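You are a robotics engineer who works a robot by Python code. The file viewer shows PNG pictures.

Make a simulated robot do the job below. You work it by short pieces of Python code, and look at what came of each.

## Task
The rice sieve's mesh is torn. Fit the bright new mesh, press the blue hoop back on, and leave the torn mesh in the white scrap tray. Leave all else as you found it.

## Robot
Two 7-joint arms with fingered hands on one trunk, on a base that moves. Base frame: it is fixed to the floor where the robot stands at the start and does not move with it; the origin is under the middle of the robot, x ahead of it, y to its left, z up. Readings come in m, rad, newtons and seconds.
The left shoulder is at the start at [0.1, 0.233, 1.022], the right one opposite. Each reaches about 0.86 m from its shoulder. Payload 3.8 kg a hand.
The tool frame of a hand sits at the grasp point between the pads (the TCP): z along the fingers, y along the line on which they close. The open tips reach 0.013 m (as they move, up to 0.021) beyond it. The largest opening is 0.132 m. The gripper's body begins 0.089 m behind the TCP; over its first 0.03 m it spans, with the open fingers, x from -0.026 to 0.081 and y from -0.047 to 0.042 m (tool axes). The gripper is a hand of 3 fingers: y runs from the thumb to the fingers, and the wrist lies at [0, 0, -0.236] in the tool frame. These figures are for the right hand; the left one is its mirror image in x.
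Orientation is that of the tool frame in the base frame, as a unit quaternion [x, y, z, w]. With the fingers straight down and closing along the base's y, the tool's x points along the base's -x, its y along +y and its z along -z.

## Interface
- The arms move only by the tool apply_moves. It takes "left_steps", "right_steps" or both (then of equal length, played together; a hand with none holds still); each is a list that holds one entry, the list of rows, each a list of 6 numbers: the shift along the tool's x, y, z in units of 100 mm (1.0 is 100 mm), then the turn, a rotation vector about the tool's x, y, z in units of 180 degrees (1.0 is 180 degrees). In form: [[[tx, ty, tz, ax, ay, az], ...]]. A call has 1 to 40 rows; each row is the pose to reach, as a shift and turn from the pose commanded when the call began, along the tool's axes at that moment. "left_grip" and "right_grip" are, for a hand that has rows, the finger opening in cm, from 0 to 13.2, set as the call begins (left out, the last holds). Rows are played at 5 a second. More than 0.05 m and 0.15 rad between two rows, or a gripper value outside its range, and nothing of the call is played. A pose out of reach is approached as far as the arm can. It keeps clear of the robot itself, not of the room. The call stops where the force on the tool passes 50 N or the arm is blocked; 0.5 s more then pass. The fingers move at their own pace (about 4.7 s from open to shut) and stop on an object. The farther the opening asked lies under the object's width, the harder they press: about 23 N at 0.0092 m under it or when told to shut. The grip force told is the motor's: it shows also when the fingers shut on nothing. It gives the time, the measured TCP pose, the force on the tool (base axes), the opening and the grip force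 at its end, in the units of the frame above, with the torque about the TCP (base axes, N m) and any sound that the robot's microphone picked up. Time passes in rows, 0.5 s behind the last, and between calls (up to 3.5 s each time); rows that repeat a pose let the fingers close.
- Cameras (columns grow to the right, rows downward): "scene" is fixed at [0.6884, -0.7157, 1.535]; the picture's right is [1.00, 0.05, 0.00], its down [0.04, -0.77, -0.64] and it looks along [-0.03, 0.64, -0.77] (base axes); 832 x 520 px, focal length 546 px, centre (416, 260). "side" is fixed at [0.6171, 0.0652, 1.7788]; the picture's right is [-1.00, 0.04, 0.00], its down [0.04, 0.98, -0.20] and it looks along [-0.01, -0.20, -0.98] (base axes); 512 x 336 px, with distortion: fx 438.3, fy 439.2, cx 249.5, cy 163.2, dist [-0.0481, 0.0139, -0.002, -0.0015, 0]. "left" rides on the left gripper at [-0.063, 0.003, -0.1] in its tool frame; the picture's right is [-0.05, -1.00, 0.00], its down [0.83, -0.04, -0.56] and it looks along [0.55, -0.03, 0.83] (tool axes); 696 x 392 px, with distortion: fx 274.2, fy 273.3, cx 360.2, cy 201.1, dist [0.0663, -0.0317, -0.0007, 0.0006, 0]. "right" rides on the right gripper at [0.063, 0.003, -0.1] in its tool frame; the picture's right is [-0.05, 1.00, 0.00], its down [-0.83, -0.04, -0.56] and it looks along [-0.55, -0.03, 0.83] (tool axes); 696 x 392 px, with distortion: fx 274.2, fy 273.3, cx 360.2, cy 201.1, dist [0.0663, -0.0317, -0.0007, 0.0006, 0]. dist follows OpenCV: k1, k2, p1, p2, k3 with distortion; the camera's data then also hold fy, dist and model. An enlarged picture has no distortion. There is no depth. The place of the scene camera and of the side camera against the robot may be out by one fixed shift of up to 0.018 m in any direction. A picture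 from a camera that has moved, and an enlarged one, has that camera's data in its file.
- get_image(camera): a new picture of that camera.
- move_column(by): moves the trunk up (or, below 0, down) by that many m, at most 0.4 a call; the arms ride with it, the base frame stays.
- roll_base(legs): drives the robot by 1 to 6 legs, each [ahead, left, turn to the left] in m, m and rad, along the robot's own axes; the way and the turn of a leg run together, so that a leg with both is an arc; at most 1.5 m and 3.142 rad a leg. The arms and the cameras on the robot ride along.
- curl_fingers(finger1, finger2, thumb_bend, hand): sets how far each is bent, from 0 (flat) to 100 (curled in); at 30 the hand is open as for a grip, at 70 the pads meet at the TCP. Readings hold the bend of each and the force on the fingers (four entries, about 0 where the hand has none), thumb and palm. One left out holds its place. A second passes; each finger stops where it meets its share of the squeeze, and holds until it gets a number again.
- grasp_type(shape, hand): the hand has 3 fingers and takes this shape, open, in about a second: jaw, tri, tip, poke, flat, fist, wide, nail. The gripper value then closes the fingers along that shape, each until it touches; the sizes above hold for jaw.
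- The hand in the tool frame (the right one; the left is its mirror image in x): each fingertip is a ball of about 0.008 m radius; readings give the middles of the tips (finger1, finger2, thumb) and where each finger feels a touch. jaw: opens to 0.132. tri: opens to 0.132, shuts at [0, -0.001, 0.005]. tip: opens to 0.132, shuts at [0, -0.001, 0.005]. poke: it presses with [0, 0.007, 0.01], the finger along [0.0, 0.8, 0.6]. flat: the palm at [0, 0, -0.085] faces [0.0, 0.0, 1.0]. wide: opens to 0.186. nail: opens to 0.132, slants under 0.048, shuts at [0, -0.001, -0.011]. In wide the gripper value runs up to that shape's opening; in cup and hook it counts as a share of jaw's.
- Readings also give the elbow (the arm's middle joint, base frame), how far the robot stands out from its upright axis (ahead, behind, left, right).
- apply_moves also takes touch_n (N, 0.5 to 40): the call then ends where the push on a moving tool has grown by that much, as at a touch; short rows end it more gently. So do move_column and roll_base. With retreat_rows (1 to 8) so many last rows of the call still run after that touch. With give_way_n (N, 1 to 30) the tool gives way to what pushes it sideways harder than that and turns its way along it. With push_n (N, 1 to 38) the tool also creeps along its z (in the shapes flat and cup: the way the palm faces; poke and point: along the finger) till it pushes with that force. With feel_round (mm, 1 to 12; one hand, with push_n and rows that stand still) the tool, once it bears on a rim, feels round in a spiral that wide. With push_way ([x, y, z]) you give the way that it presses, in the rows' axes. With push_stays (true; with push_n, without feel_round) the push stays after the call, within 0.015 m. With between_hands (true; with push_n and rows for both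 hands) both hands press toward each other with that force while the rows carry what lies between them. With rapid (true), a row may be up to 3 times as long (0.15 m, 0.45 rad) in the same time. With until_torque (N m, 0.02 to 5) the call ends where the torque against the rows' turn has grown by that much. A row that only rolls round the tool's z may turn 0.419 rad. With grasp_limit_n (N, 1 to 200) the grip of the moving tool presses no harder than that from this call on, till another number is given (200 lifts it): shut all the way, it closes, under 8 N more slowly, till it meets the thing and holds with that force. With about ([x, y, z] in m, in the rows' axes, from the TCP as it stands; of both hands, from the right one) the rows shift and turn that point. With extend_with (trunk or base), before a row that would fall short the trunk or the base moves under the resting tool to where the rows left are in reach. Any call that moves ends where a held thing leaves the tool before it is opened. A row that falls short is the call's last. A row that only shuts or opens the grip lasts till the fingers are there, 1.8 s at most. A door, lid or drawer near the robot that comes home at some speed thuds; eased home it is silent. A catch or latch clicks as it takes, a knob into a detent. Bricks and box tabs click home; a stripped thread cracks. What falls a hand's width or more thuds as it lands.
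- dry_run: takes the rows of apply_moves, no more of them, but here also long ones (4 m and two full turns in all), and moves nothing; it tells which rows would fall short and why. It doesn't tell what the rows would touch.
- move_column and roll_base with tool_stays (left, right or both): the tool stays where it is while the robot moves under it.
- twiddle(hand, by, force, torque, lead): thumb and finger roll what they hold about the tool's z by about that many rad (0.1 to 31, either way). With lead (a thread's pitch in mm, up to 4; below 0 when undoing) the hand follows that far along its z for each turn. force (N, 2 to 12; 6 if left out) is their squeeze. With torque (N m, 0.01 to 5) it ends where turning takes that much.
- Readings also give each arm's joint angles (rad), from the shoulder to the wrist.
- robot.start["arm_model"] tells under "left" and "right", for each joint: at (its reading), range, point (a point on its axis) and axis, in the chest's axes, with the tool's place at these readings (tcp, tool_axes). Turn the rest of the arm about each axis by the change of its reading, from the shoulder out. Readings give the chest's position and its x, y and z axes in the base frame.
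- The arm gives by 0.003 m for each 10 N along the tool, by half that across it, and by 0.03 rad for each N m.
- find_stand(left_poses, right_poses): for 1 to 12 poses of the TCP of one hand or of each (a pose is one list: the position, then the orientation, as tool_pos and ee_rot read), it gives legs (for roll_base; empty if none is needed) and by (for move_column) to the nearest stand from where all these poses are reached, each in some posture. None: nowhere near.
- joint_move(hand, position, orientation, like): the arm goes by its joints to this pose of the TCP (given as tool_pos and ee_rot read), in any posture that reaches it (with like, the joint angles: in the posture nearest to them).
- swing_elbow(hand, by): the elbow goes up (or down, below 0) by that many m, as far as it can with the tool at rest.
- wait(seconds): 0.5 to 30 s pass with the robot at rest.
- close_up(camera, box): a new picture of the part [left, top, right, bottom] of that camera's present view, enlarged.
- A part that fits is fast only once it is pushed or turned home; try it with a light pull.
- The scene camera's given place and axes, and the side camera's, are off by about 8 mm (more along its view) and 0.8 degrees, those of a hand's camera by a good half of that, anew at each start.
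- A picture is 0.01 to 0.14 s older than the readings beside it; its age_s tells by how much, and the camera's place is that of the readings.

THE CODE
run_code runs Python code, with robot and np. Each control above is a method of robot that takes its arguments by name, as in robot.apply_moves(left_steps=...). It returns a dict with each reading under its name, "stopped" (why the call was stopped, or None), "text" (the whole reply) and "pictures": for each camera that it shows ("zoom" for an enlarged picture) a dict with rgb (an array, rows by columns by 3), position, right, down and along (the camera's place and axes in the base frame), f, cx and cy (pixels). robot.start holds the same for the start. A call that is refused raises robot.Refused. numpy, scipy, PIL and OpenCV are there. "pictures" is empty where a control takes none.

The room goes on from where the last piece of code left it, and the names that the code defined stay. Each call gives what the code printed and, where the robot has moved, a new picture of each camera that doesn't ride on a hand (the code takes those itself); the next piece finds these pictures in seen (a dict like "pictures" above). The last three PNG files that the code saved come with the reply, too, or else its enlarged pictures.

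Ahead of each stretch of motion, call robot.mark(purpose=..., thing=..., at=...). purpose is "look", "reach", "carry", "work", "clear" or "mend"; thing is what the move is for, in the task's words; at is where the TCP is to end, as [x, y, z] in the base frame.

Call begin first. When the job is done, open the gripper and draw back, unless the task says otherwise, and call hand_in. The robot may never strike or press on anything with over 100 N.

Request:
begin()

```text
The code runs in /workdir/runs/start0.
t: 0.0
left_tool_pos: [0.5257, 0.2731, 1.0092]
left_ee_rot: [0.0, 1.0, 0.0, 0.0]
left_contact_force: [-0.5, 0.3, 0.4]
left_torque: [0.02, -0.03, 0.0]
left_gripper_width: 0.1319
left_finger_force: 0.1
left_shape: jaw
left_bend: [30.0, 30.0, 30.0]
left_finger forces: [0.0, 0.1, 0.0, 0.1, 0.1, 0.1]
left_fingertips: [[-0.0124, 0.0744, 0.0044], [0.0121, 0.0741, 0.0047], [-0.0004, -0.0753, 0.0041]]
left_joint angles: [2.199, 1.332, -1.035, 1.56, -1.304, 2.011, -0.749]
left_elbow: [0.3251, 0.4498, 1.1122]
right_tool_pos: [0.4019, -0.1768, 1.0077]
right_ee_rot: [0.001, 1.0, 0.001, 0.0]
right_contact_force: [0.8, 0.1, -0.9]
right_torque: [-0.02, 0.02, -0.02]
right_gripper_width: 0.1318
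right_finger_force: 0.1
right_shape: jaw
right_bend: [30.0, 30.0, 30.0]
right_finger forces: [0.1, 0.1, 0.0, 0.0, 0.0, 0.0]
right_fingertips: [[0.0118, 0.0744, 0.0057], [-0.0121, 0.074, 0.0053], [0.0, -0.0748, 0.0036]]
right_joint angles: [2.145, 1.246, -0.796, 2.023, 2.072, -2.011, -0.136]
right_elbow: [0.341, -0.4331, 1.1026]
trunk travel left (down, up): [-0.314, 0.167]
robot x, y, heading: [-0.0035, 0.0, -0.001]
stands out: [0.613, 0.286, 0.521, 0.506]
chest position: [0.053, 0.0009, 1.0142]
chest axes: [[0.8514, 0.0, -0.5245], [0.0, 1.0, 0.0], [0.5245, 0.0, 0.8514]]
at 0 s; pictures: scene, side
```

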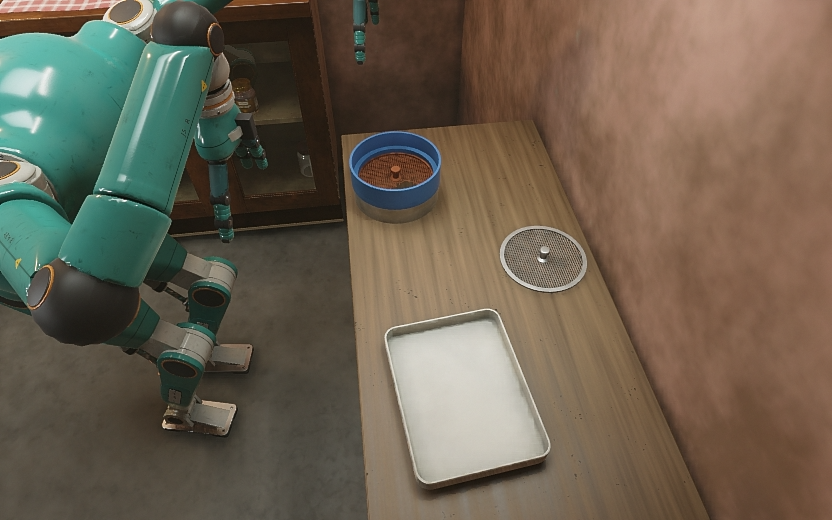

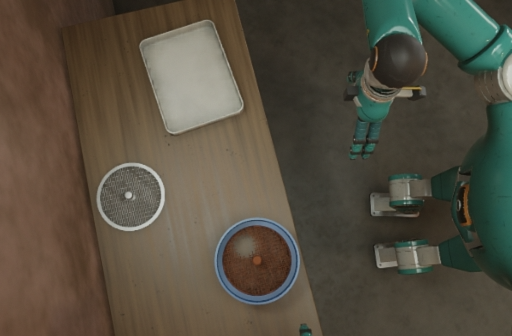

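```python
from PIL import Image
import json
print(robot.start.keys())
for k,v in robot.start['pictures'].items():
    print(k,{a:b for a,b in v.items() if a!='rgb'})
def save(p,name): Image.fromarray(p['rgb']).save(name)
z1=robot.close_up(camera='scene',box=[335,115,460,235])['pictures']['zoom']; save(z1,'a.png')
z2=robot.close_up(camera='side',box=[205,208,310,313])['pictures']['zoom']; save(z2,'b.png')
z3=robot.close_up(camera='scene',box=[490,210,600,305])['pictures']['zoom']; save(z3,'c.png')
for z in (z1,z2,z3): print(z['rgb'].shape,{a:b for a,b in z.items() if a!='rgb'})
print(robot.start['arm_model'])
```

```text
dict_keys(['stopped', 'text', 't', 'left_tool_pos', 'left_ee_rot', 'left_contact_force', 'left_torque', 'left_gripper_width', 'left_finger_force', 'left_shape', 'left_bend', 'left_finger forces', 'left_fingertips', 'left_joint angles', 'left_elbow', 'right_tool_pos', 'right_ee_rot', 'right_contact_force', 'right_torque', 'right_gripper_width', 'right_finger_force', 'right_shape', 'right_bend', 'right_finger forces', 'right_fingertips', 'right_joint angles', 'right_elbow', 'trunk travel left (down, up)', 'robot x, y, heading', 'stands out', 'chest position', 'chest axes', 'pictures', 'arm_model'])
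scene {'position': array([ 0.6884, -0.7157,  1.535 ]), 'right': array([0.9987, 0.0519, 0.    ]), 'down': array([ 0.0401, -0.7707, -0.6359]), 'along': array([-0.033 ,  0.6351, -0.7717]), 'f': 545.5, 'cx': 416.0, 'cy': 260.0, 'age_s': 0.076}
right {'position': array([ 0.3403, -0.1738,  1.1087]), 'right': array([5.150e-02, 9.987e-01, 8.000e-04]), 'down': array([ 0.8312, -0.0434,  0.5543]), 'along': array([ 0.5536, -0.0278, -0.8324]), 'f': 274.2, 'cx': 360.2, 'cy': 201.1, 'fy': 273.3, 'dist': array([ 0.0663, -0.0317, -0.0007,  0.0006,  0.    ]), 'model': 'radial', 'age_s': 0.074}
left {'position': array([0.5894, 0.2773, 1.1095]), 'right': array([ 5.180e-02, -9.986e-01,  1.000e-04]), 'down': array([-0.8304, -0.043 ,  0.5555]), 'along': array([-0.5548, -0.0288, -0.8315]), 'f': 274.2, 'cx': 360.2, 'cy': 201.1, 'fy': 273.3, 'dist': array([ 0.0663, -0.0317, -0.0007,  0.0006,  0.    ]), 'model': 'radial', 'age_s': 0.092}
side {'position': array([0.6171, 0.0652, 1.7788]), 'right': array([-0.9992,  0.0393,  0.    ]), 'down': array([ 0.0385,  0.9795, -0.1976]), 'along': array([-0.0078, -0.1974, -0.9803]), 'f': 438.3, 'cx': 249.5, 'cy': 163.2, 'fy': 439.2, 'dist': array([-0.0481,  0.0139, -0.002 , -0.0015,  0.    ]), 'model': 'radial', 'age_s': 0.077}
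(520, 832, 3) {'position': array([ 0.6884, -0.7157,  1.535 ]), 'right': array([0.9987, 0.0519, 0.    ]), 'down': array([ 0.0401, -0.7707, -0.6359]), 'along': array([-0.033 ,  0.6351, -0.7717]), 'f': 2363.7, 'cx': 496.2, 'cy': 628.3, 'age_s': 0.076}
(333, 512, 3) {'position': array([0.6171, 0.0652, 1.7788]), 'right': array([-0.9992,  0.0393,  0.    ]), 'down': array([ 0.0385,  0.9795, -0.1976]), 'along': array([-0.0078, -0.1974, -0.9803]), 'f': 1375.0, 'cx': 230.3, 'cy': -140.5, 'age_s': 0.077}
(520, 832, 3) {'position': array([ 0.6884, -0.7157,  1.535 ]), 'right': array([0.9987, 0.0519, 0.    ]), 'down': array([ 0.0401, -0.7707, -0.6359]), 'along': array([-0.033 ,  0.6351, -0.7717]), 'f': 2985.8, 'cx': -290.1, 'cy': 273.7, 'age_s': 0.076}
{'left': {'at': [2.19911, 1.33204, -1.03428, 1.55963, -1.30376, 2.00992, -0.74805], 'range': [[-1.15192, 2.96706], [-0.40143, 2.56563], [-2.56563, 2.56563], [0.03491, 2.51327], [-2.86234, 2.86234], [-2.00713, 2.00713], [-3.00197, 3.00197]], 'point': [[0.02, 0.1739, 0.0], [0.0365, 0.2333, 0.0309], [0.0766, 0.304, 0.0833], [0.1791, 0.4491, 0.2257], [0.2199, 0.4078, 0.3067], [0.2809, 0.2735, 0.4453], [0.3097, 0.2735, 0.3985]], 'axis': [[0.0, -0.9553, -0.2955], [-0.5877, -0.2391, 0.7729], [-0.4151, -0.731, -0.5417], [0.8601, -0.1212, -0.4954], [-0.3011, 0.6634, -0.685], [0.6241, 0.6802, 0.3845], [-0.5246, 0.0001, 0.8513]], 'slides': [False, False, False, False, False, False, False], 'tcp': [0.4049, 0.2735, 0.2441], 'tool_axes': [[-0.8513, 0.0, -0.5246], [0.0001, 1.0, -0.0001], [0.5246, -0.0001, -0.8513]]}, 'right': {'at': [2.14501, 1.24686, -0.79674, 2.02284, 2.07171, -2.0101, -0.13631], 'range': [[-1.15192, 2.96706], [-0.40143, 2.56563], [-2.56563, 2.56563], [0.03491, 2.51327], [-2.86234, 2.86234], [-2.00713, 2.00713], [-3.00197, 3.00197]],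 'point': [[0.02, -0.1739, 0.0], [0.0371, -0.2336, 0.0301], [0.0846, -0.2995, 0.0826], [0.1984, -0.4337, 0.227], [0.2017, -0.3578, 0.2917], [0.1779, -0.1764, 0.3781], [0.2067, -0.1764, 0.3313]], 'axis': [[0.0, -0.9553, 0.2955], [0.5432, -0.2481, -0.8021], [0.4905, -0.6816, 0.543], [-0.8648, -0.3039, 0.3998], [-0.1175, 0.8965, 0.4272], [0.8435, -0.1369, 0.5194], [0.5243, 0.0001, -0.8515]], 'slides': [False, False, False, False, False, False, False], 'tcp': [0.3018, -0.1764, 0.1768], 'tool_axes': [[-0.8515, 0.0009, -0.5243], [0.0007, 1.0, 0.0006], [0.5243, 0.0001, -0.8515]]}}
at 0 s; pictures: a.png, b.png, c.png
```

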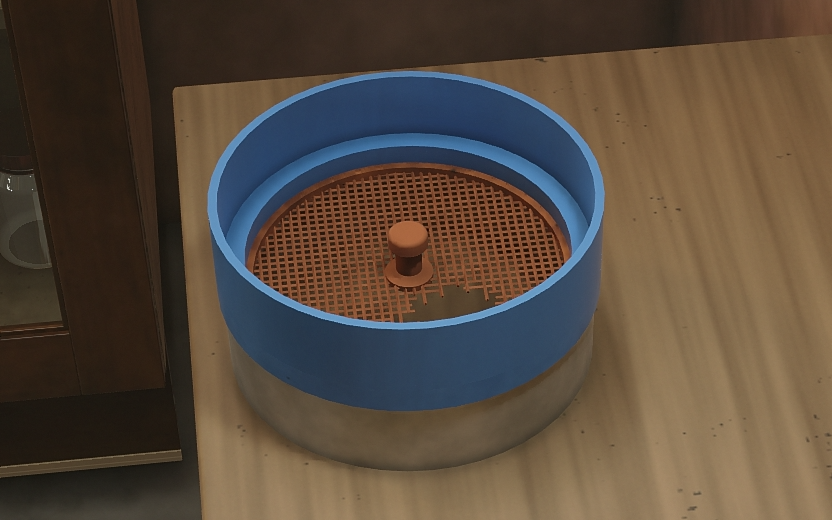

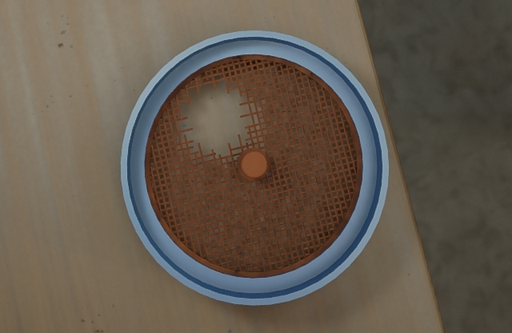

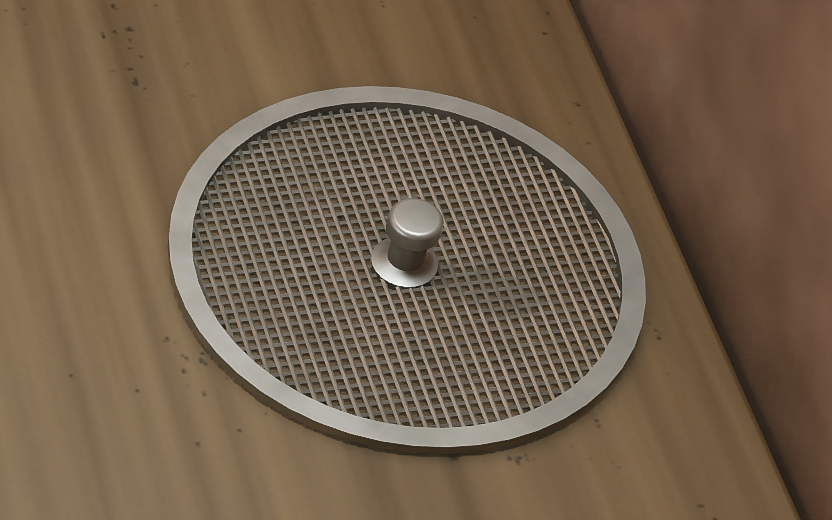

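```python
pr=robot.get_image(camera='right')['pictures']['right']; save(pr,'a.png')
pl=robot.get_image(camera='left')['pictures']['left']; save(pl,'b.png')
z4=robot.close_up(camera='side',box=[85,155,180,240])['pictures']['zoom']; save(z4,'c.png')
print({a:b for a,b in z4.items() if a!='rgb'})
```

```text
{'position': array([0.6171, 0.0652, 1.7788]), 'right': array([-0.9992,  0.0393,  0.    ]), 'down': array([ 0.0385,  0.9795, -0.1976]), 'along': array([-0.0078, -0.1974, -0.9803]), 'f': 1704.9, 'cx': 713.2, 'cy': 31.7, 'age_s': 0.077}
at 0 s; pictures: a.png, b.png, c.png
```

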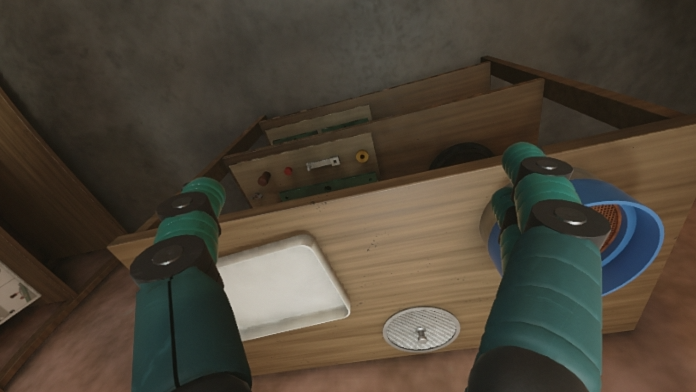

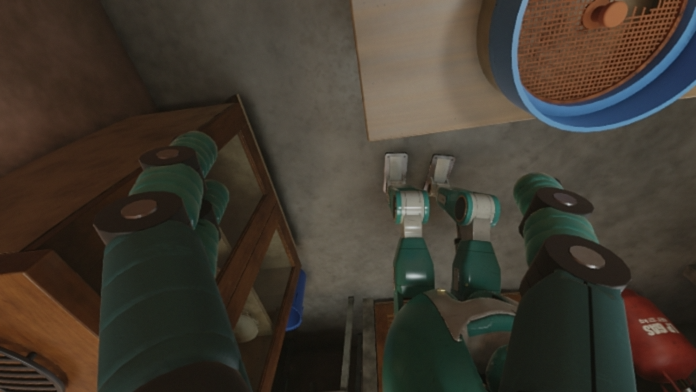

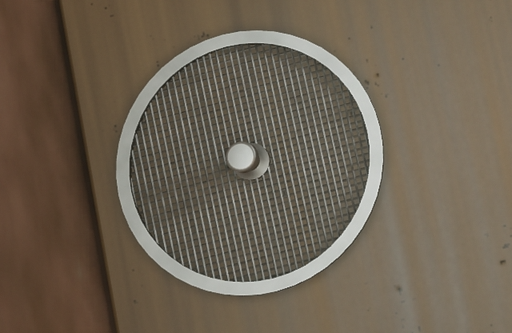

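```python
import cv2
from scipy.spatial.transform import Rotation as Rot
from scipy.optimize import least_squares
def ray(p,u,v):
    fx=p['f'];fy=p.get('fy',fx)
    if 'dist' in p:
        K=np.array([[fx,0,p['cx']],[0,fy,p['cy']],[0,0,1]])
        x,y=cv2.undistortPoints(np.array([[[u,v]]],float),K,np.array(p['dist'],float))[0,0]
    else: x,y=(u-p['cx'])/fx,(v-p['cy'])/fy
    d=p['right']*x+p['down']*y+p['along']
    return np.array(p['position']),d/np.linalg.norm(d)
def proj(p,X):
    X=np.atleast_2d(X)-p['position']
    x=X@p['right']/(X@p['along']); y=X@p['down']/(X@p['along'])
    if 'dist' in p:
        k1,k2,p1,p2,k3=p['dist']; r2=x*x+y*y; s=1+k1*r2+k2*r2**2+k3*r2**3
        x,y=x*s+2*p1*x*y+p2*(r2+2*x*x), y*s+p1*(r2+2*y*y)+2*p2*x*y
    return np.c_[p['f']*x+p['cx'],p.get('fy',p['f'])*y+p['cy']]
def tri(obs):
    A=np.zeros((3,3));b=np.zeros(3);rs=[]
    for p,u,v in obs:
        o,d=ray(p,u,v);M=np.eye(3)-np.outer(d,d);A+=M;b+=M@o;rs.append((o,M))
    X=np.linalg.solve(A,b)
    return X,[round(float(np.linalg.norm(M@(X-o))),4) for o,M in rs]
def onz(p,u,v,z):
    o,d=ray(p,u,v); return o+d*(z-o[2])/d[2]
np.set_printoptions(precision=4,suppress=True)
S=robot.start['pictures']
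print('old knob',tri([(z1,407.5,235),(z2,254,164)]),tri([(z1,407.5,235),(z2,254,164),(pl,615,14)]))
print('new knob',tri([(z3,415.5,218),(z4,240,157)]),tri([(z3,415.5,218),(z4,240,157),(pr,422,337)]))
print('table corner near left',tri([(z1,174,89),(pl,369,141)]))
print('table corner far right',tri([(S['side'],62,28),(pr,422,337)]))
zr=robot.close_up(camera='right',box=[470,160,680,310])['pictures']['zoom']; save(zr,'a.png')
zl=robot.close_up(camera='left',box=[460,0,696,140])['pictures']['zoom']; save(zl,'b.png')
zr2=robot.close_up(camera='right',box=[360,295,480,365])['pictures']['zoom']; save(zr2,'c.png')
for z in (zr,zl,zr2): print(z['rgb'].shape,{a:b for a,b in z.items() if a!='rgb'})
```

```text
old knob (array([0.6046, 0.084 , 0.8354]), [0.0027, 0.0027]) (array([0.6027, 0.0804, 0.8413]), [0.0055, 0.0034, 0.0053])
new knob (array([ 0.8863, -0.0698,  0.7935]), [0.0005, 0.0005]) (array([ 0.8862, -0.0727,  0.7942]), [0.0019, 0.003, 0.0043])
table corner near left (array([0.4667, 0.2591, 0.7776]), [0.0061, 0.0061])
table corner far right (array([ 0.8549, -0.2168,  0.9626]), [0.1782, 0.1782])
(390, 696, 3) {'position': array([ 0.3403, -0.1738,  1.1087]), 'right': array([0.0515, 0.9987, 0.0008]), 'down': array([ 0.8312, -0.0434,  0.5543]), 'along': array([ 0.5536, -0.0278, -0.8324]), 'f': 720.7, 'cx': -201.3, 'cy': 106.9, 'age_s': 0.074}
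(390, 696, 3) {'position': array([0.5894, 0.2773, 1.1095]), 'right': array([ 0.0518, -0.9986,  0.0001]), 'down': array([-0.8304, -0.043 ,  0.5555]), 'along': array([-0.5548, -0.0288, -0.8315]), 'f': 759.3, 'cx': -246.8, 'cy': 553.2, 'age_s': 0.092}
(390, 696, 3) {'position': array([ 0.3403, -0.1738,  1.1087]), 'right': array([0.0515, 0.9987, 0.0008]), 'down': array([ 0.8312, -0.0434,  0.5543]), 'along': array([ 0.5536, -0.0278, -0.8324]), 'f': 1549.7, 'cx': 15.8, 'cy': -523.8, 'age_s': 0.074}
at 0 s; pictures: a.png, b.png, c.png
```

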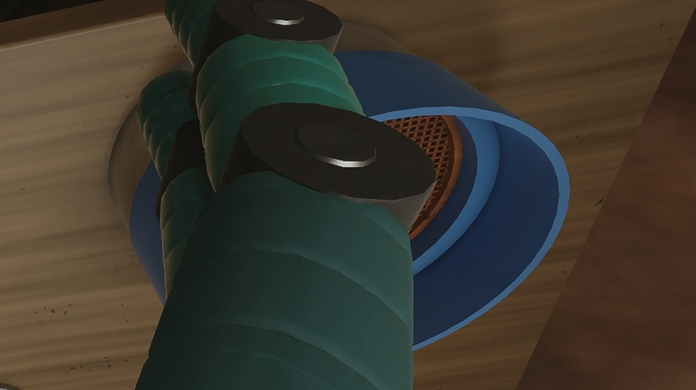

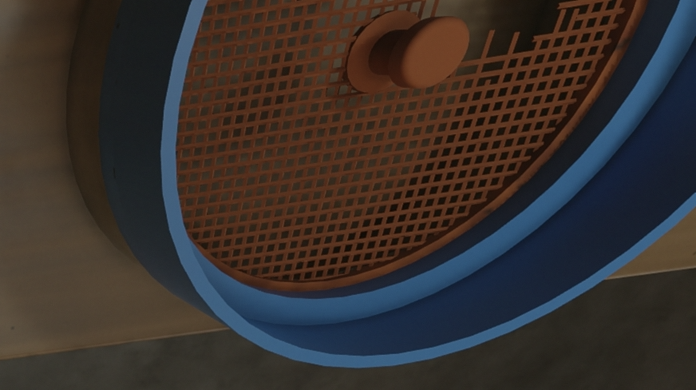

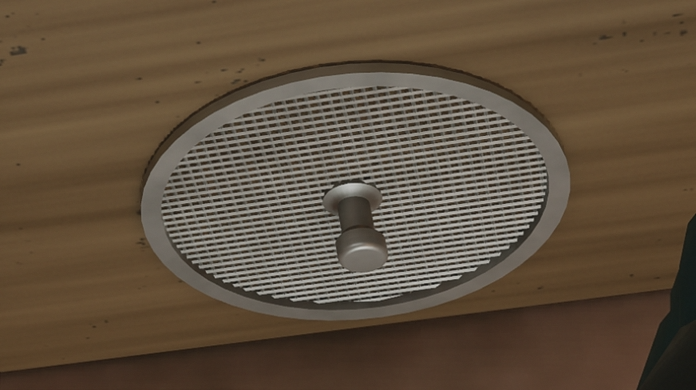

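```python
def circ_res(p,pts,c,r):
    out=[]
    for u,v in pts:
        X=onz(p,u,v,c[2]); out.append(np.hypot(*(X[:2]-c[:2]))-r)
    return np.array(out)
def circ(c,r,n=200):
    a=np.linspace(0,2*np.pi,n); return np.c_[c[0]+r*np.cos(a),c[1]+r*np.sin(a),np.full(n,c[2])]
def fitc(p,pts,z):
    X=np.array([onz(p,u,v,z) for u,v in pts])[:,:2]
    A=np.c_[2*X,np.ones(len(X))]; s=np.linalg.lstsq(A,(X**2).sum(1),rcond=None)[0]
    r=np.sqrt(s[2]+s[0]**2+s[1]**2); return s[:2],r,np.std(np.hypot(*(X-s[:2]).T)-r)
def bluemask(p):
    h=cv2.cvtColor(p['rgb'],cv2.COLOR_RGB2HSV); return ((h[...,0]>92)&(h[...,0]<125)&(h[...,1]>50)).astype(np.uint8)
def contour(m):
    cs,_=cv2.findContours(m,cv2.RETR_EXTERNAL,cv2.CHAIN_APPROX_NONE); return max(cs,key=cv2.contourArea)[:,0].astype(float)
c1=contour(bluemask(z1)); c2=contour(bluemask(z2))
top1=np.vstack([c1[c1[:,1]<190][::10],[[400,329]]*5])
for z in (0.84,0.85,0.86,0.87,0.88):
    print(z,fitc(z1,top1,z),fitc(z2,c2[::10],z), fitc(zl,[(190,0),(172,70),(161,150),(170,233),(200,295),(260,345),(360,367),(450,352),(550,313),(690,210)],z))
ring3=[(169,240),(380,86),(646,288),(440,447),(218,140),(560,140),(600,385),(230,362)]
ring4=[(116,172),(250,30),(384,160),(245,295)]
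ringr=[(141,210),(360,72),(570,180),(345,320)]
for z in (0.75,0.76,0.77,0.78):
    print(z,fitc(z3,ring3[:4],z),fitc(z4,ring4,z),fitc(zr2,ringr,z))
```

```text
0.84 (array([0.605 , 0.1069]), np.float64(0.0884665756865561), np.float64(0.00028658274327715317)) (array([0.6015, 0.0848]), np.float64(0.08806056839376458), np.float64(0.0008491584922847202)) (array([0.5993, 0.0562]), np.float64(0.09638704671316242), np.float64(0.00032496800535395737))
0.85 (array([0.6062, 0.0951]), np.float64(0.0871936753169629), np.float64(0.0002824592505681108)) (array([0.6017, 0.0846]), np.float64(0.08712255637423011), np.float64(0.0008401133443055499)) (array([0.5989, 0.0644]), np.float64(0.09281053292046644), np.float64(0.00031290982333712254))
0.86 (array([0.6074, 0.0833]), np.float64(0.08592077494737647), np.float64(0.00027833575785909714)) (array([0.6019, 0.0844]), np.float64(0.08618454435469589), np.float64(0.0008310681963263735)) (array([0.5986, 0.0726]), np.float64(0.08923401912777146), np.float64(0.0003008516413202751))
0.87 (array([0.6086, 0.0714]), np.float64(0.08464787457778519), np.float64(0.0002742122651500824)) (array([0.602 , 0.0842]), np.float64(0.08524653233516424), np.float64(0.0008220230483472033)) (array([0.5982, 0.0808]), np.float64(0.08565750533507624), np.float64(0.00028879345930343374))
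0.88 (array([0.6098, 0.0596]), np.float64(0.08337497420819681), np.float64(0.00027008877244106064)) (array([0.6022, 0.084 ]), np.float64(0.08430852031563253), np.float64(0.0008129779003680346)) (array([0.5978, 0.089 ]), np.float64(0.08208099154238074), np.float64(0.00027673527728659637))
0.75 (array([ 0.8923, -0.0501]), np.float64(0.08044041164146613), np.float64(0.0002155959531912265)) (array([ 0.8926, -0.0735]), np.float64(0.08096130775705693), np.float64(0.00019154625290466613)) (array([ 0.9405, -0.0674]), np.float64(0.0868807146830326), np.float64(0.000838343308345887))
0.76 (array([ 0.8897, -0.0586]), np.float64(0.0794156930218284), np.float64(0.00021284950792765275)) (array([ 0.8899, -0.0721]), np.float64(0.08017435880918079), np.float64(0.0001896844114106911)) (array([ 0.9238, -0.0704]), np.float64(0.08445861502640983), np.float64(0.0008149715963763582))
0.77 (array([ 0.8871, -0.0671]), np.float64(0.07839097440219644), np.float64(0.0002101030626640614)) (array([ 0.8872, -0.0708]), np.float64(0.07938740986131013), np.float64(0.0001878225699166499)) (array([ 0.9071, -0.0734]), np.float64(0.0820365153697858), np.float64(0.0007915998844068271))
0.78 (array([ 0.8845, -0.0755]), np.float64(0.07736625578255132), np.float64(0.00020735661740046708)) (array([ 0.8845, -0.0694]), np.float64(0.07860046091344124), np.float64(0.00018596072842260215)) (array([ 0.8903, -0.0763]), np.float64(0.07961441571316442), np.float64(0.0007682281724373889))
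at 0 s; pictures: none, as the robot has not moved
```

```python
from scipy.optimize import brentq
zt=0.868
cS,RS,_=fitc(z1,top1,zt); print(cS,RS)
def zat(p,u,v,c,r,lo=0.7,hi=0.9):
    zs=np.linspace(lo,hi,2001); f=np.array([np.hypot(*(onz(p,u,v,z)[:2]-c))-r for z in zs])
    return zs[np.where(np.diff(np.sign(f)))[0]]
print('inner top r',fitc(z1,[(216,200),(596,197),(408,76),(400,323)],zt))
print('hoop bottom',zat(z1,405,411,cS,RS))
for r in (0.080,0.082,0.083,0.085): print('base bottom',r,zat(z1,410,471,cS,r), proj(z1,circ(np.r_[cS,0.775],r))[:,0].min(),proj(z1,circ(np.r_[cS,0.775],r))[:,0].max())
print('ledge top',zat(z1,410,133,cS,0.0818))
c2_,R2,_=fitc(z2,c2[::10],zt)
for z in (0.82,0.83,0.84): print('ledge inner from side',z,fitc(z2,[(145,166),(362,166),(254,54),(254,277)],z),R2)
for r in (0.073,0.074,0.075): print(r,'ledge inner top',zat(z1,410,146,cS,r),'bottom',zat(z1,410,163,cS,r))
def axz(p,u,v,c):
    zs=np.linspace(0.7,0.9,2001); f=[np.hypot(*(onz(p,u,v,z)[:2]-c)) for z in zs]; i=np.argmin(f); return zs[i],f[i]
print('knob top',axz(z1,407.5,235,cS),'flange',axz(z1,408.5,269,cS))
cN,RN,_=fitc(z3,ring3[:4],0.778)
print('new knob top',axz(z3,415.5,218,cN),'flange',axz(z3,405,261,cN),RN)
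za=robot.close_up(camera='scene',box=[370,155,420,190])['pictures']['zoom']; save(za,'a.png')
zb=robot.close_up(camera='scene',box=[345,165,450,230])['pictures']['zoom']; 
Image.fromarray(np.clip((zb['rgb']/255.)**0.6*255,0,255).astype(np.uint8)).save('b.png')
zc=robot.close_up(camera='scene',box=[525,240,565,270])['pictures']['zoom']; save(zc,'c.png')
for z in (za,zb,zc): print(z['f'],z['cx'],z['cy'])
sd=S['side'];sc=S['scene']
print('tray side',[onz(sd,u,v,0.795) for u,v in [(137,41),(212,18),(245,110),(168,135)]])
print('tray scene',[onz(sc,u,v,0.795) for u,v in [(383,329),(498,306),(553,457),(419,489)]])
print('table',[onz(sd,u,v,0.773) for u,v in [(62,28),(235,0),(324,335),(115,335)]],[onz(sc,u,v,0.773) for u,v in [(342,135),(532,120),(712,519),(367,519)]])
```

```text
[0.6084 0.0738] 0.08490245465170083
inner top r (array([0.6085, 0.0739]), np.float64(0.08144466828027513), np.float64(0.00033580969056836726))
hoop bottom [0.8209]
base bottom 0.08 [0.7787] 237.93971514465727 585.2033038986153
base bottom 0.082 [0.7809] 233.58222427760552 589.5438264566212
base bottom 0.083 [0.7819] 231.40325499655523 591.7141650323283
base bottom 0.085 [0.784] 227.04486866273965 596.0549967863274
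ledge top [0.8351]
ledge inner from side 0.82 (array([0.602 , 0.0839]), np.float64(0.07399974248554031), np.float64(0.0001267480985933344)) 0.08543413473907437
ledge inner from side 0.83 (array([0.6021, 0.0837]), np.float64(0.07322794709040553), np.float64(0.00012542615346827028)) 0.08543413473907437
ledge inner from side 0.84 (array([0.6023, 0.0835]), np.float64(0.07245615169526688), np.float64(0.00012410420834313828)) 0.08543413473907437
0.073 ledge inner top [0.8346] bottom [0.8247]
0.074 ledge inner top [0.8338] bottom [0.8238]
0.075 ledge inner top [0.833] bottom [0.823]
knob top (np.float64(0.8445), np.float64(4.660822939406891e-05)) flange (np.float64(0.8247), np.float64(8.719802418397629e-05))
new knob top (np.float64(0.7978999999999999), np.float64(0.0004211093342396203)) flange (np.float64(0.7762), np.float64(6.543016103080825e-05)) 0.0775711995064775
8104.2 728.0 1560.0
4322.3 562.6 755.2
8727.6 -1648.0 340.0
tray side [array([ 0.8712, -0.4464,  0.795 ]), array([ 0.6871, -0.5001,  0.795 ]), array([ 0.6148, -0.2603,  0.795 ]), array([ 0.7957, -0.2069,  0.795 ])]
tray scene [array([ 0.6117, -0.2516,  0.795 ]), array([ 0.7964, -0.1975,  0.795 ]), array([ 0.8601, -0.4424,  0.795 ]), array([ 0.6808, -0.4935,  0.795 ])]
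table [array([ 1.0676, -0.5021,  0.773 ]), array([ 0.6291, -0.5607,  0.773 ]), array([0.4608, 0.2524, 0.773 ]), array([0.9187, 0.235 , 0.773 ])] [array([0.4721, 0.2638, 0.773 ]), array([0.9001, 0.3411, 0.773 ]), array([ 1.0631, -0.5047,  0.773 ]), array([ 0.6148, -0.528 ,  0.773 ])]
at 0 s; pictures: a.png, b.png, c.png
```

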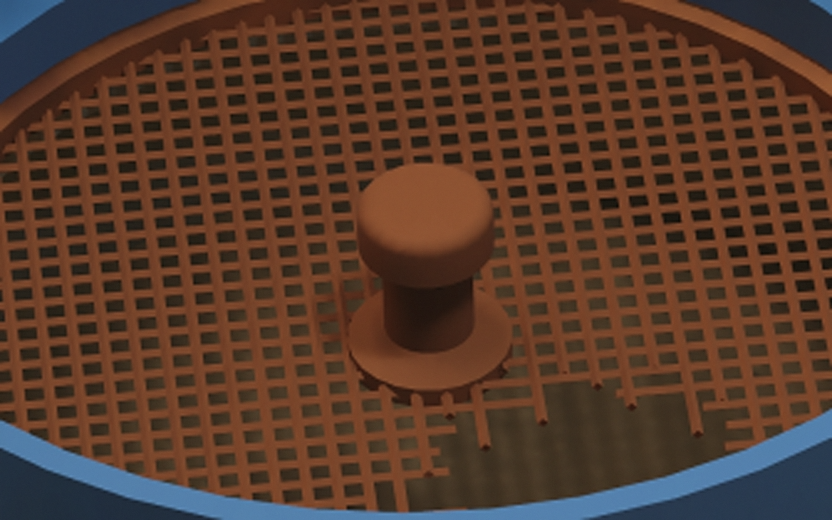

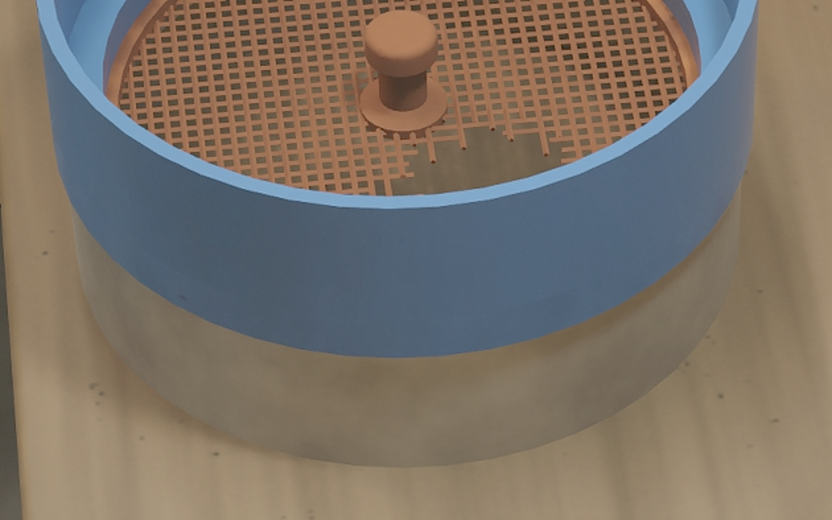

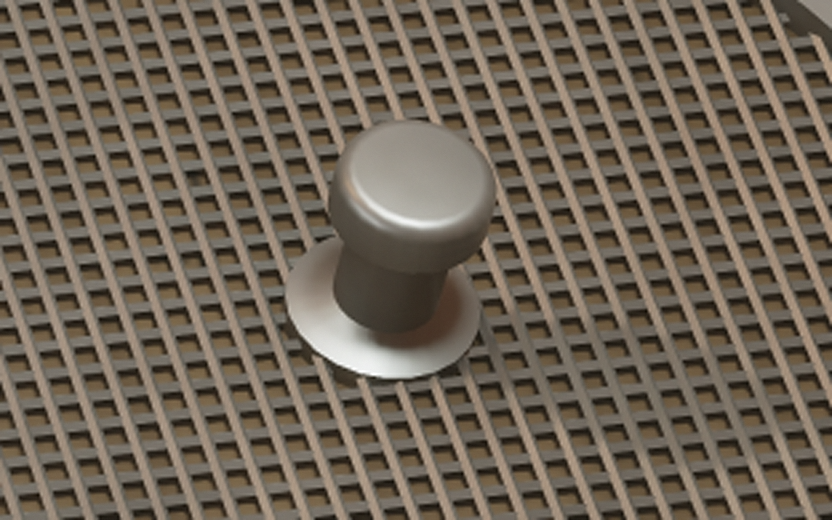

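```python
def Rdown(yaw=0,tilt=0):
    # yaw about base z (deg); tilt about the tool's y (deg), + leans the fingers ahead
    return Rot.from_euler('z',yaw,degrees=True)*Rot.from_euler('y',-tilt,degrees=True)*Rot.from_quat([0,1,0,0])
def P(p,R): return list(map(float,p))+list(map(float,R.as_quat()))
for yaw in (0,20,40):
  for tilt in (0,10):
    rp=[P([0.601,0.079,0.84],Rdown(yaw,tilt)),P([0.601,0.079,0.92],Rdown(yaw,tilt)),P([0.74,-0.35,0.80],Rdown(yaw,tilt)),P([0.887,-0.073,0.793],Rdown(yaw,tilt)),P([0.87,-0.073,0.87],Rdown(yaw,tilt))]
    lp=[P([0.601,0.079,0.84],Rdown(0)),P([0.601,0.079,0.93],Rdown(0)),P([0.62,0.33,0.95],Rdown(0))]
    r=robot.find_stand(left_poses=lp,right_poses=rp); print(yaw,tilt,r['text'])
za=robot.close_up(camera='scene',box=[150,70,330,260])['pictures']['zoom']; save(za,'a.png')
zb=robot.close_up(camera='side',box=[320,40,440,170])['pictures']['zoom']; save(zb,'b.png')
print('knee',tri([(sc,222,268),(sd,400,257)]),tri([(sc,198,340),(sd,393,190)]))
print('toe',tri([(sc,251,357),(sd,375,255)]),tri([(sc,233,420),(sd,370,204)]))
```

```text
0 0 legs: [[0.225, -0.075, 0.0], [0.0, 0.0, 0.524]]
by: 0.0
0 10 legs: [[0.225, -0.075, 0.0], [0.0, 0.0, 0.262]]
by: 0.0
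20 0 legs: [[0.225, -0.075, 0.0], [0.0, 0.0, 0.524]]
by: 0.0
20 10 legs: [[0.225, -0.075, 0.0], [0.0, 0.0, 0.262]]
by: 0.0
40 0 legs: [[0.225, -0.075, 0.0], [0.0, 0.0, 0.524]]
by: 0.0
40 10 legs: [[0.225, -0.075, 0.0], [0.0, 0.0, 0.262]]
by: 0.0
knee (array([0.1727, 0.0993, 0.4832]), [0.0058, 0.0058]) (array([ 0.1705, -0.0995,  0.4719]), [0.0055, 0.0055])
toe (array([0.1296, 0.1007, 0.0374]), [0.0035, 0.0035]) (array([ 0.1274, -0.1007,  0.0301]), [0.0014, 0.0014])
at 0 s; pictures: scene, side, a.png, b.png
```

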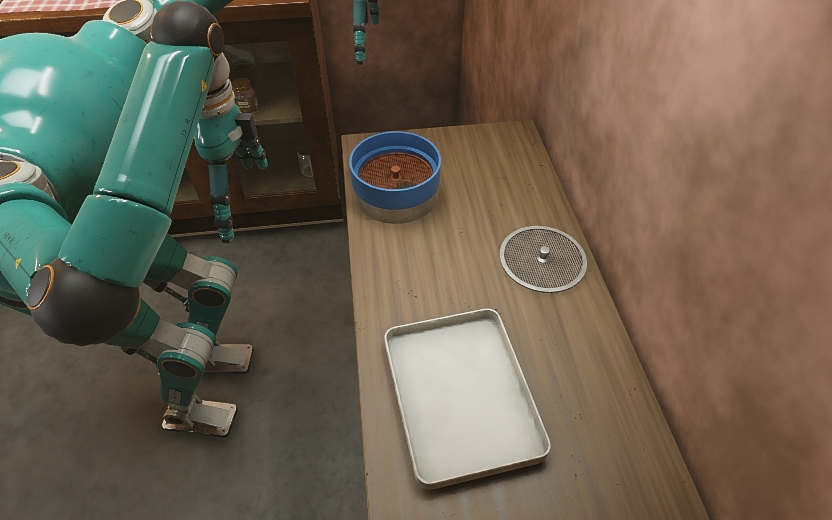

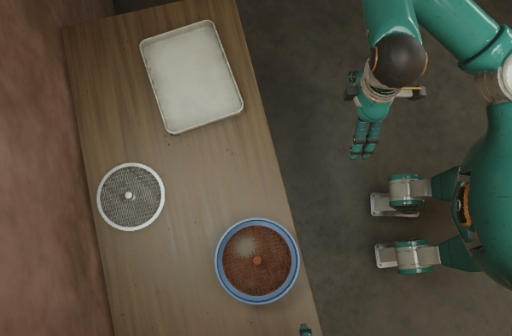

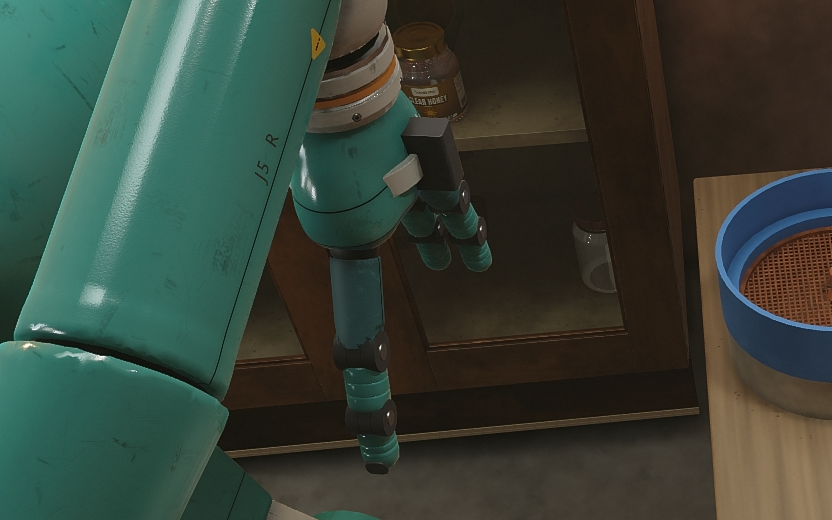

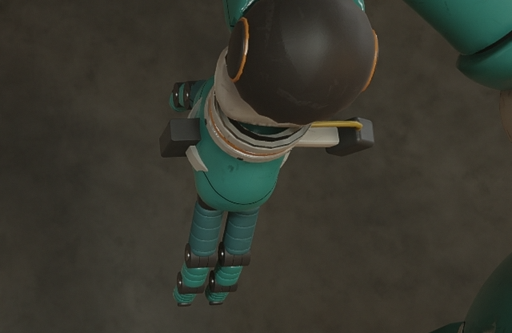

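```python
AM=robot.start['arm_model']
def fk(h,q,cp,cA):
    m=AM[h]; R=np.eye(3); t=np.zeros(3); pts=[]
    for i in range(7):
        p=np.array(m['point'][i]); a=np.array(m['axis'][i]); a/=np.linalg.norm(a)
        pts.append(R@p+t)
        Ri=Rot.from_rotvec(a*(q[i]-m['at'][i])).as_matrix()
        t=R@(p-Ri@p)+t; R=R@Ri
    C=np.array(cA).T
    return C@(R@np.array(m['tcp'])+t)+cp, C@R@np.array(m['tool_axes']).T, np.array(pts)@C.T+cp
st=robot.start
cp0=np.array(st['chest position']); cA0=np.array(st['chest axes'])
for h in ('left','right'): print(fk(h,st[h+'_joint angles'],cp0,cA0)[0], st[h+'_tool_pos'])
def chest(x,y,th):
    Rz=Rot.from_euler('z',th).as_matrix(); return Rz@cp0+np.array([x,y,0]), cA0@Rz.T
def ik(h,p,R,q0,cp,cA):
    rg=np.array(AM[h]['range']); mid=rg.mean(1); hw=(rg[:,1]-rg[:,0])/2
    q0=np.clip(q0,rg[:,0]+1e-3,rg[:,1]-1e-3)
    def f(q):
        x,M,_=fk(h,q,cp,cA)
        return np.r_[(x-p)*100,Rot.from_matrix(M@R.as_matrix().T).as_rotvec()*30,0.1*(q-q0),0.1*((q-mid)/hw)**5]
    s=least_squares(f,q0,bounds=(rg[:,0],rg[:,1])); q=s.x
    return q,np.linalg.norm(s.fun[:3])/100,np.min(hw-abs(q-mid))
for stand in [(0.225,-0.075,0.3),(0.25,-0.07,0.3),(0.26,-0.08,0.25)]:
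    cp,cA=chest(*stand); print('stand',stand)
    for yaw in (0,30):
        q=np.array(st['right_joint angles'])
        for p in [[0.601,0.079,0.92],[0.601,0.079,0.84],[0.74,-0.35,0.80],[0.887,-0.073,0.86],[0.887,-0.073,0.793]]:
            q,e,m=ik('right',np.array(p),Rdown(yaw),q,cp,cA); print(' R',yaw,p,q.round(2),round(e,4),round(m,2),fk('right',q,cp,cA)[2][3])
    for yaw in (-30,15,60):
        q=np.array(st['left_joint angles'])
        for p in [[0.601,0.079,0.93],[0.601,0.079,0.83],[0.55,0.35,0.92]]:
            q,e,m=ik('left',np.array(p),Rdown(yaw),q,cp,cA); print(' L',yaw,p,q.round(2),round(e,4),round(m,2),fk('left',q,cp,cA)[2][3])
Rr=Rot.from_quat(st['right_ee_rot']); tr=np.array(st['right_tool_pos'])
for (u,v,x) in [(172,252,0.012),(181,201,0.011),(573,215,0.024),(546,166,0.023)]:
    o,d=ray(pr,u,v); o=Rr.inv().apply(o-tr); d=Rr.inv().apply(d); print(o+d*(x-o[0])/d[0])
```

```text
[0.5256 0.2747 1.0094] [0.5257, 0.2731, 1.0092]
[ 0.4025 -0.1754  1.0065] [0.4019, -0.1768, 1.0077]
stand (0.225, -0.075, 0.3)
 R 0 [0.601, 0.079, 0.92] [ 2.32  0.69 -1.2   1.82  1.87 -1.69  0.42] 0.0 0.31 [ 0.6939 -0.2016  1.111 ]
 R 0 [0.601, 0.079, 0.84] [ 2.24  0.68 -1.34  1.9   1.75 -1.54  0.44] 0.0 0.47 [ 0.7012 -0.2028  1.0808]
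 R 0 [0.74, -0.35, 0.8] [ 2.    1.97 -1.57  2.1   1.75 -1.34 -0.72] 0.0 0.41 [ 0.5269 -0.5501  1.0995]
 R 0 [0.887, -0.073, 0.86] [ 2.24  1.01 -1.55  1.24  1.83 -1.55 -0.57] 0.0 0.46 [ 0.702  -0.308   1.0958]
 R 0 [0.887, -0.073, 0.793] [ 2.14  1.   -1.58  1.27  1.79 -1.43 -0.55] 0.0 0.58 [ 0.7074 -0.3093  1.0663]
 R 30 [0.601, 0.079, 0.92] [ 2.3   0.68 -1.17  1.82  1.86 -1.71 -0.1 ] 0.0 0.29 [ 0.695  -0.2003  1.1057]
 R 30 [0.601, 0.079, 0.84] [ 2.23  0.68 -1.32  1.9   1.74 -1.55 -0.08] 0.0 0.46 [ 0.7018 -0.2025  1.077 ]
 R 30 [0.74, -0.35, 0.8] [ 1.99  1.97 -1.56  2.1   1.75 -1.34 -1.24] 0.0 0.41 [ 0.5269 -0.55    1.0996]
 R 30 [0.887, -0.073, 0.86] [ 2.24  1.01 -1.54  1.24  1.83 -1.55 -1.09] 0.0 0.46 [ 0.7022 -0.3081  1.0951]
 R 30 [0.887, -0.073, 0.793] [ 2.14  1.   -1.57  1.27  1.78 -1.43 -1.08] 0.0 0.58 [ 0.7075 -0.3094  1.0657]
 L -30 [0.601, 0.079, 0.93] [ 2.3   0.91 -1.17  1.98 -1.21  1.7  -0.76] 0.0 0.3 [0.5041 0.3575 1.1168]
 L -30 [0.601, 0.079, 0.83] [ 2.18  0.89 -1.34  2.08 -1.41  1.52 -0.73] 0.0 0.44 [0.5112 0.364  1.0761]
 L -30 [0.55, 0.35, 0.92] [ 2.2   1.71 -1.3   2.06 -1.21  1.68 -1.52] 0.0 0.32 [0.2879 0.4871 1.1121]
 L 15 [0.601, 0.079, 0.93] [ 2.34  0.92 -1.22  1.98 -1.19  1.67  0.01] 0.0 0.34 [0.5002 0.3577 1.1266]
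 L 15 [0.601, 0.079, 0.83] [ 2.21  0.9  -1.37  2.08 -1.39  1.49  0.05] 0.0 0.44 [0.51   0.3633 1.0838]
 L 15 [0.55, 0.35, 0.92] [ 2.23  1.71 -1.34  2.06 -1.21  1.68 -0.74] 0.0 0.33 [0.2874 0.4866 1.1139]
 L 60 [0.601, 0.079, 0.93] [ 2.38  0.93 -1.28  1.98 -1.17  1.63  0.78] 0.0 0.38 [0.4957 0.3573 1.1375]
 L 60 [0.601, 0.079, 0.83] [ 2.24  0.91 -1.41  2.08 -1.38  1.46  0.83] 0.0 0.44 [0.5086 0.3621 1.0926]
 L 60 [0.55, 0.35, 0.92] [ 2.26  1.71 -1.37  2.06 -1.2   1.67  0.05] 0.0 0.34 [0.2869 0.4861 1.1159]
stand (0.25, -0.07, 0.3)
 R 0 [0.601, 0.079, 0.92] [ 2.33  0.68 -1.18  1.89  1.89 -1.68  0.5 ] 0.0 0.32 [ 0.7173 -0.1933  1.114 ]
 R 0 [0.601, 0.079, 0.84] [ 2.25  0.67 -1.33  1.97  1.76 -1.53  0.52] 0.0 0.48 [ 0.7248 -0.1932  1.0829]
 R 0 [0.74, -0.35, 0.8] [ 2.01  2.04 -1.59  2.19  1.74 -1.33 -0.7 ] 0.0 0.32 [ 0.531  -0.5536  1.1018]
 R 0 [0.887, -0.073, 0.86] [ 2.25  1.08 -1.55  1.39  1.84 -1.53 -0.49] 0.0 0.48 [ 0.7225 -0.3227  1.1011]
 R 0 [0.887, -0.073, 0.793] [ 2.15  1.06 -1.59  1.42  1.78 -1.41 -0.47] 0.0 0.6 [ 0.7285 -0.323   1.072 ]
 R 30 [0.601, 0.079, 0.92] [ 2.31  0.67 -1.16  1.89  1.88 -1.7  -0.02] 0.0 0.3 [ 0.7186 -0.1917  1.108 ]
 R 30 [0.601, 0.079, 0.84] [ 2.23  0.66 -1.32  1.97  1.75 -1.55  0.  ] 0.0 0.46 [ 0.7255 -0.1929  1.0787]
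 R 30 [0.74, -0.35, 0.8] [ 2.    2.04 -1.58  2.19  1.74 -1.33 -1.22] 0.0 0.32 [ 0.531  -0.5535  1.1021]
 R 30 [0.887, -0.073, 0.86] [ 2.25  1.08 -1.55  1.39  1.83 -1.53 -1.01] 0.0 0.48 [ 0.7227 -0.3228  1.1004]
 R 30 [0.887, -0.073, 0.793] [ 2.15  1.06 -1.58  1.42  1.78 -1.41 -0.99] 0.0 0.6 [ 0.7286 -0.3231  1.0714]
 L -30 [0.601, 0.079, 0.93] [ 2.3   0.92 -1.15  2.06 -1.19  1.69 -0.69] 0.0 0.32 [0.5265 0.3648 1.1195]
 L -30 [0.601, 0.079, 0.83] [ 2.18  0.9  -1.33  2.17 -1.4   1.52 -0.65] 0.0 0.35 [0.5349 0.3704 1.0773]
 L -30 [0.55, 0.35, 0.92] [ 2.19  1.78 -1.28  2.15 -1.18  1.68 -1.49] 0.0 0.33 [0.2915 0.4938 1.1124]
 L 15 [0.601, 0.079, 0.93] [ 2.35  0.93 -1.2   2.07 -1.17  1.65  0.08] 0.0 0.35 [0.5218 0.3651 1.1304]
 L 15 [0.601, 0.079, 0.83] [ 2.21  0.91 -1.36  2.17 -1.39  1.49  0.13] 0.0 0.35 [0.5335 0.3696 1.0859]
 L 15 [0.55, 0.35, 0.92] [ 2.23  1.78 -1.32  2.15 -1.18  1.68 -0.71] 0.0 0.33 [0.2911 0.4934 1.1138]
 L 60 [0.601, 0.079, 0.93] [ 2.39  0.95 -1.26  2.07 -1.15  1.61  0.85] 0.0 0.4 [0.5166 0.3648 1.1424]
 L 60 [0.601, 0.079, 0.83] [ 2.25  0.91 -1.41  2.17 -1.37  1.45  0.91] 0.0 0.35 [0.5318 0.3684 1.0957]
 L 60 [0.55, 0.35, 0.92] [ 2.26  1.78 -1.36  2.15 -1.18  1.67  0.07] 0.0 0.34 [0.2906 0.493  1.1153]
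stand (0.26, -0.08, 0.25)
 R 0 [0.601, 0.079, 0.92] [ 2.36  0.58 -1.19  1.83  1.88 -1.68  0.48] 0.0 0.33 [ 0.7129 -0.1954  1.1158]
 R 0 [0.601, 0.079, 0.84] [ 2.27  0.57 -1.34  1.9   1.76 -1.53  0.51] 0.0 0.48 [ 0.7207 -0.1949  1.084 ]
 R 0 [0.74, -0.35, 0.8] [ 2.02  1.95 -1.56  2.21  1.73 -1.34 -0.63] 0.0 0.31 [ 0.544  -0.5669  1.0992]
 R 0 [0.887, -0.073, 0.86] [ 2.26  0.98 -1.54  1.35  1.83 -1.53 -0.47] 0.0 0.47 [ 0.7258 -0.3249  1.0995]
 R 0 [0.887, -0.073, 0.793] [ 2.16  0.96 -1.57  1.38  1.78 -1.42 -0.45] 0.0 0.59 [ 0.7317 -0.3254  1.0695]
 R 30 [0.601, 0.079, 0.92] [ 2.34  0.57 -1.17  1.83  1.87 -1.7  -0.03] 0.0 0.31 [ 0.7142 -0.1939  1.1099]
 R 30 [0.601, 0.079, 0.84] [ 2.26  0.57 -1.32  1.9   1.75 -1.54 -0.01] 0.0 0.47 [ 0.7215 -0.1947  1.0799]
 R 30 [0.74, -0.35, 0.8] [ 2.01  1.95 -1.55  2.21  1.73 -1.34 -1.16] 0.0 0.31 [ 0.544  -0.5669  1.0993]
 R 30 [0.887, -0.073, 0.86] [ 2.26  0.98 -1.53  1.35  1.83 -1.54 -1.  ] 0.0 0.47 [ 0.726  -0.325   1.0987]
 R 30 [0.887, -0.073, 0.793] [ 2.16  0.96 -1.57  1.38  1.77 -1.42 -0.98] 0.0 0.59 [ 0.7318 -0.3255  1.0688]
 L -30 [0.601, 0.079, 0.93] [ 2.29  1.02 -1.13  2.15 -1.16  1.69 -0.65] 0.0 0.32 [0.538  0.3675 1.1193]
 L -30 [0.601, 0.079, 0.83] [ 2.15  1.   -1.31  2.26 -1.4   1.52 -0.61] 0.0 0.25 [0.5469 0.3729 1.0765]
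 L -30 [0.55, 0.35, 0.92] [ 2.17  1.91 -1.27  2.19 -1.17  1.68 -1.54] 0.0 0.32 [0.2858 0.4826 1.111 ]
 L 15 [0.601, 0.079, 0.93] [ 2.33  1.04 -1.19  2.16 -1.14  1.65  0.12] 0.0 0.36 [0.5329 0.3679 1.1306]
 L 15 [0.601, 0.079, 0.83] [ 2.19  1.01 -1.35  2.26 -1.38  1.49  0.17] 0.0 0.25 [0.5453 0.3721 1.0857]
 L 15 [0.55, 0.35, 0.92] [ 2.2   1.91 -1.3   2.2  -1.17  1.68 -0.75] 0.0 0.32 [0.2858 0.4825 1.1112]
 L 60 [0.601, 0.079, 0.93] [ 2.38  1.05 -1.25  2.16 -1.12  1.61  0.89] 0.0 0.36 [0.5273 0.3678 1.1424]
 L 60 [0.601, 0.079, 0.83] [ 2.23  1.02 -1.4   2.26 -1.37  1.45  0.95] 0.0 0.25 [0.5435 0.3709 1.0958]
 L 60 [0.55, 0.35, 0.92] [ 2.24  1.91 -1.34  2.2  -1.17  1.68  0.03] 0.0 0.32 [0.2858 0.4825 1.1114]
[ 0.012  -0.049  -0.0471]
[ 0.011  -0.0617 -0.0204]
[ 0.024   0.0461 -0.0531]
[ 0.023   0.0541 -0.0288]
at 0 s; pictures: none, as the robot has not moved
```

```python
robot.mark(purpose='reach',thing='blue hoop',at=[0.636,0.347,1.009])
r=robot.roll_base(legs=[[0.2014,-0.1015,0.3]]); last=r
print(r['text'])
pr1=robot.get_image(camera='right')['pictures']['right']; save(pr1,'a.png')
pl1=robot.get_image(camera='left')['pictures']['left']; save(pl1,'b.png')
```

```text
t: 2.1
left_tool_pos: [0.6365, 0.3507, 1.0094]
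left_ee_rot: [-0.152, 0.988, 0.0, -0.001]
left_contact_force: [0.7, -0.4, -0.3]
left_torque: [0.01, 0.0, 0.0]
left_gripper_width: 0.1319
left_finger_force: 0.0
left_shape: jaw
left_bend: [30.0, 30.0, 30.0]
left_finger forces: [0.1, 0.1, 0.0, 0.0, 0.0, 0.0]
left_fingertips: [[-0.0124, 0.0744, 0.0044], [0.0121, 0.0741, 0.0047], [-0.0004, -0.0753, 0.0041]]
left_joint angles: [2.199, 1.332, -1.035, 1.56, -1.304, 2.011, -0.749]
left_elbow: [0.3888, 0.4594, 1.1136]
right_tool_pos: [0.6535, -0.1141, 1.0057]
right_ee_rot: [-0.151, 0.989, 0.0, 0.001]
right_contact_force: [0.2, -0.4, 0.5]
right_torque: [0.04, 0.01, -0.04]
right_gripper_width: 0.1318
right_finger_force: 0.1
right_shape: jaw
right_bend: [30.0, 30.0, 30.0]
right_finger forces: [0.1, 0.1, 0.1, 0.0, 0.0, 0.0]
right_fingertips: [[0.0118, 0.0744, 0.0057], [-0.0121, 0.074, 0.0053], [0.0, -0.0748, 0.0036]]
right_joint angles: [2.145, 1.246, -0.796, 2.023, 2.072, -2.011, -0.136]
right_elbow: [0.6695, -0.3754, 1.105]
trunk travel left (down, up): [-0.314, 0.167]
robot x, y, heading: [0.2187, -0.0679, 0.309]
stands out: [0.613, 0.286, 0.521, 0.507]
chest position: [0.2676, -0.0516, 1.0147]
chest axes: [[0.8117, 0.2563, -0.5249], [-0.301, 0.9536, 0.0002], [0.5006, 0.1579, 0.8512]]
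at 2 s; pictures: scene, side, a.png, b.png
```

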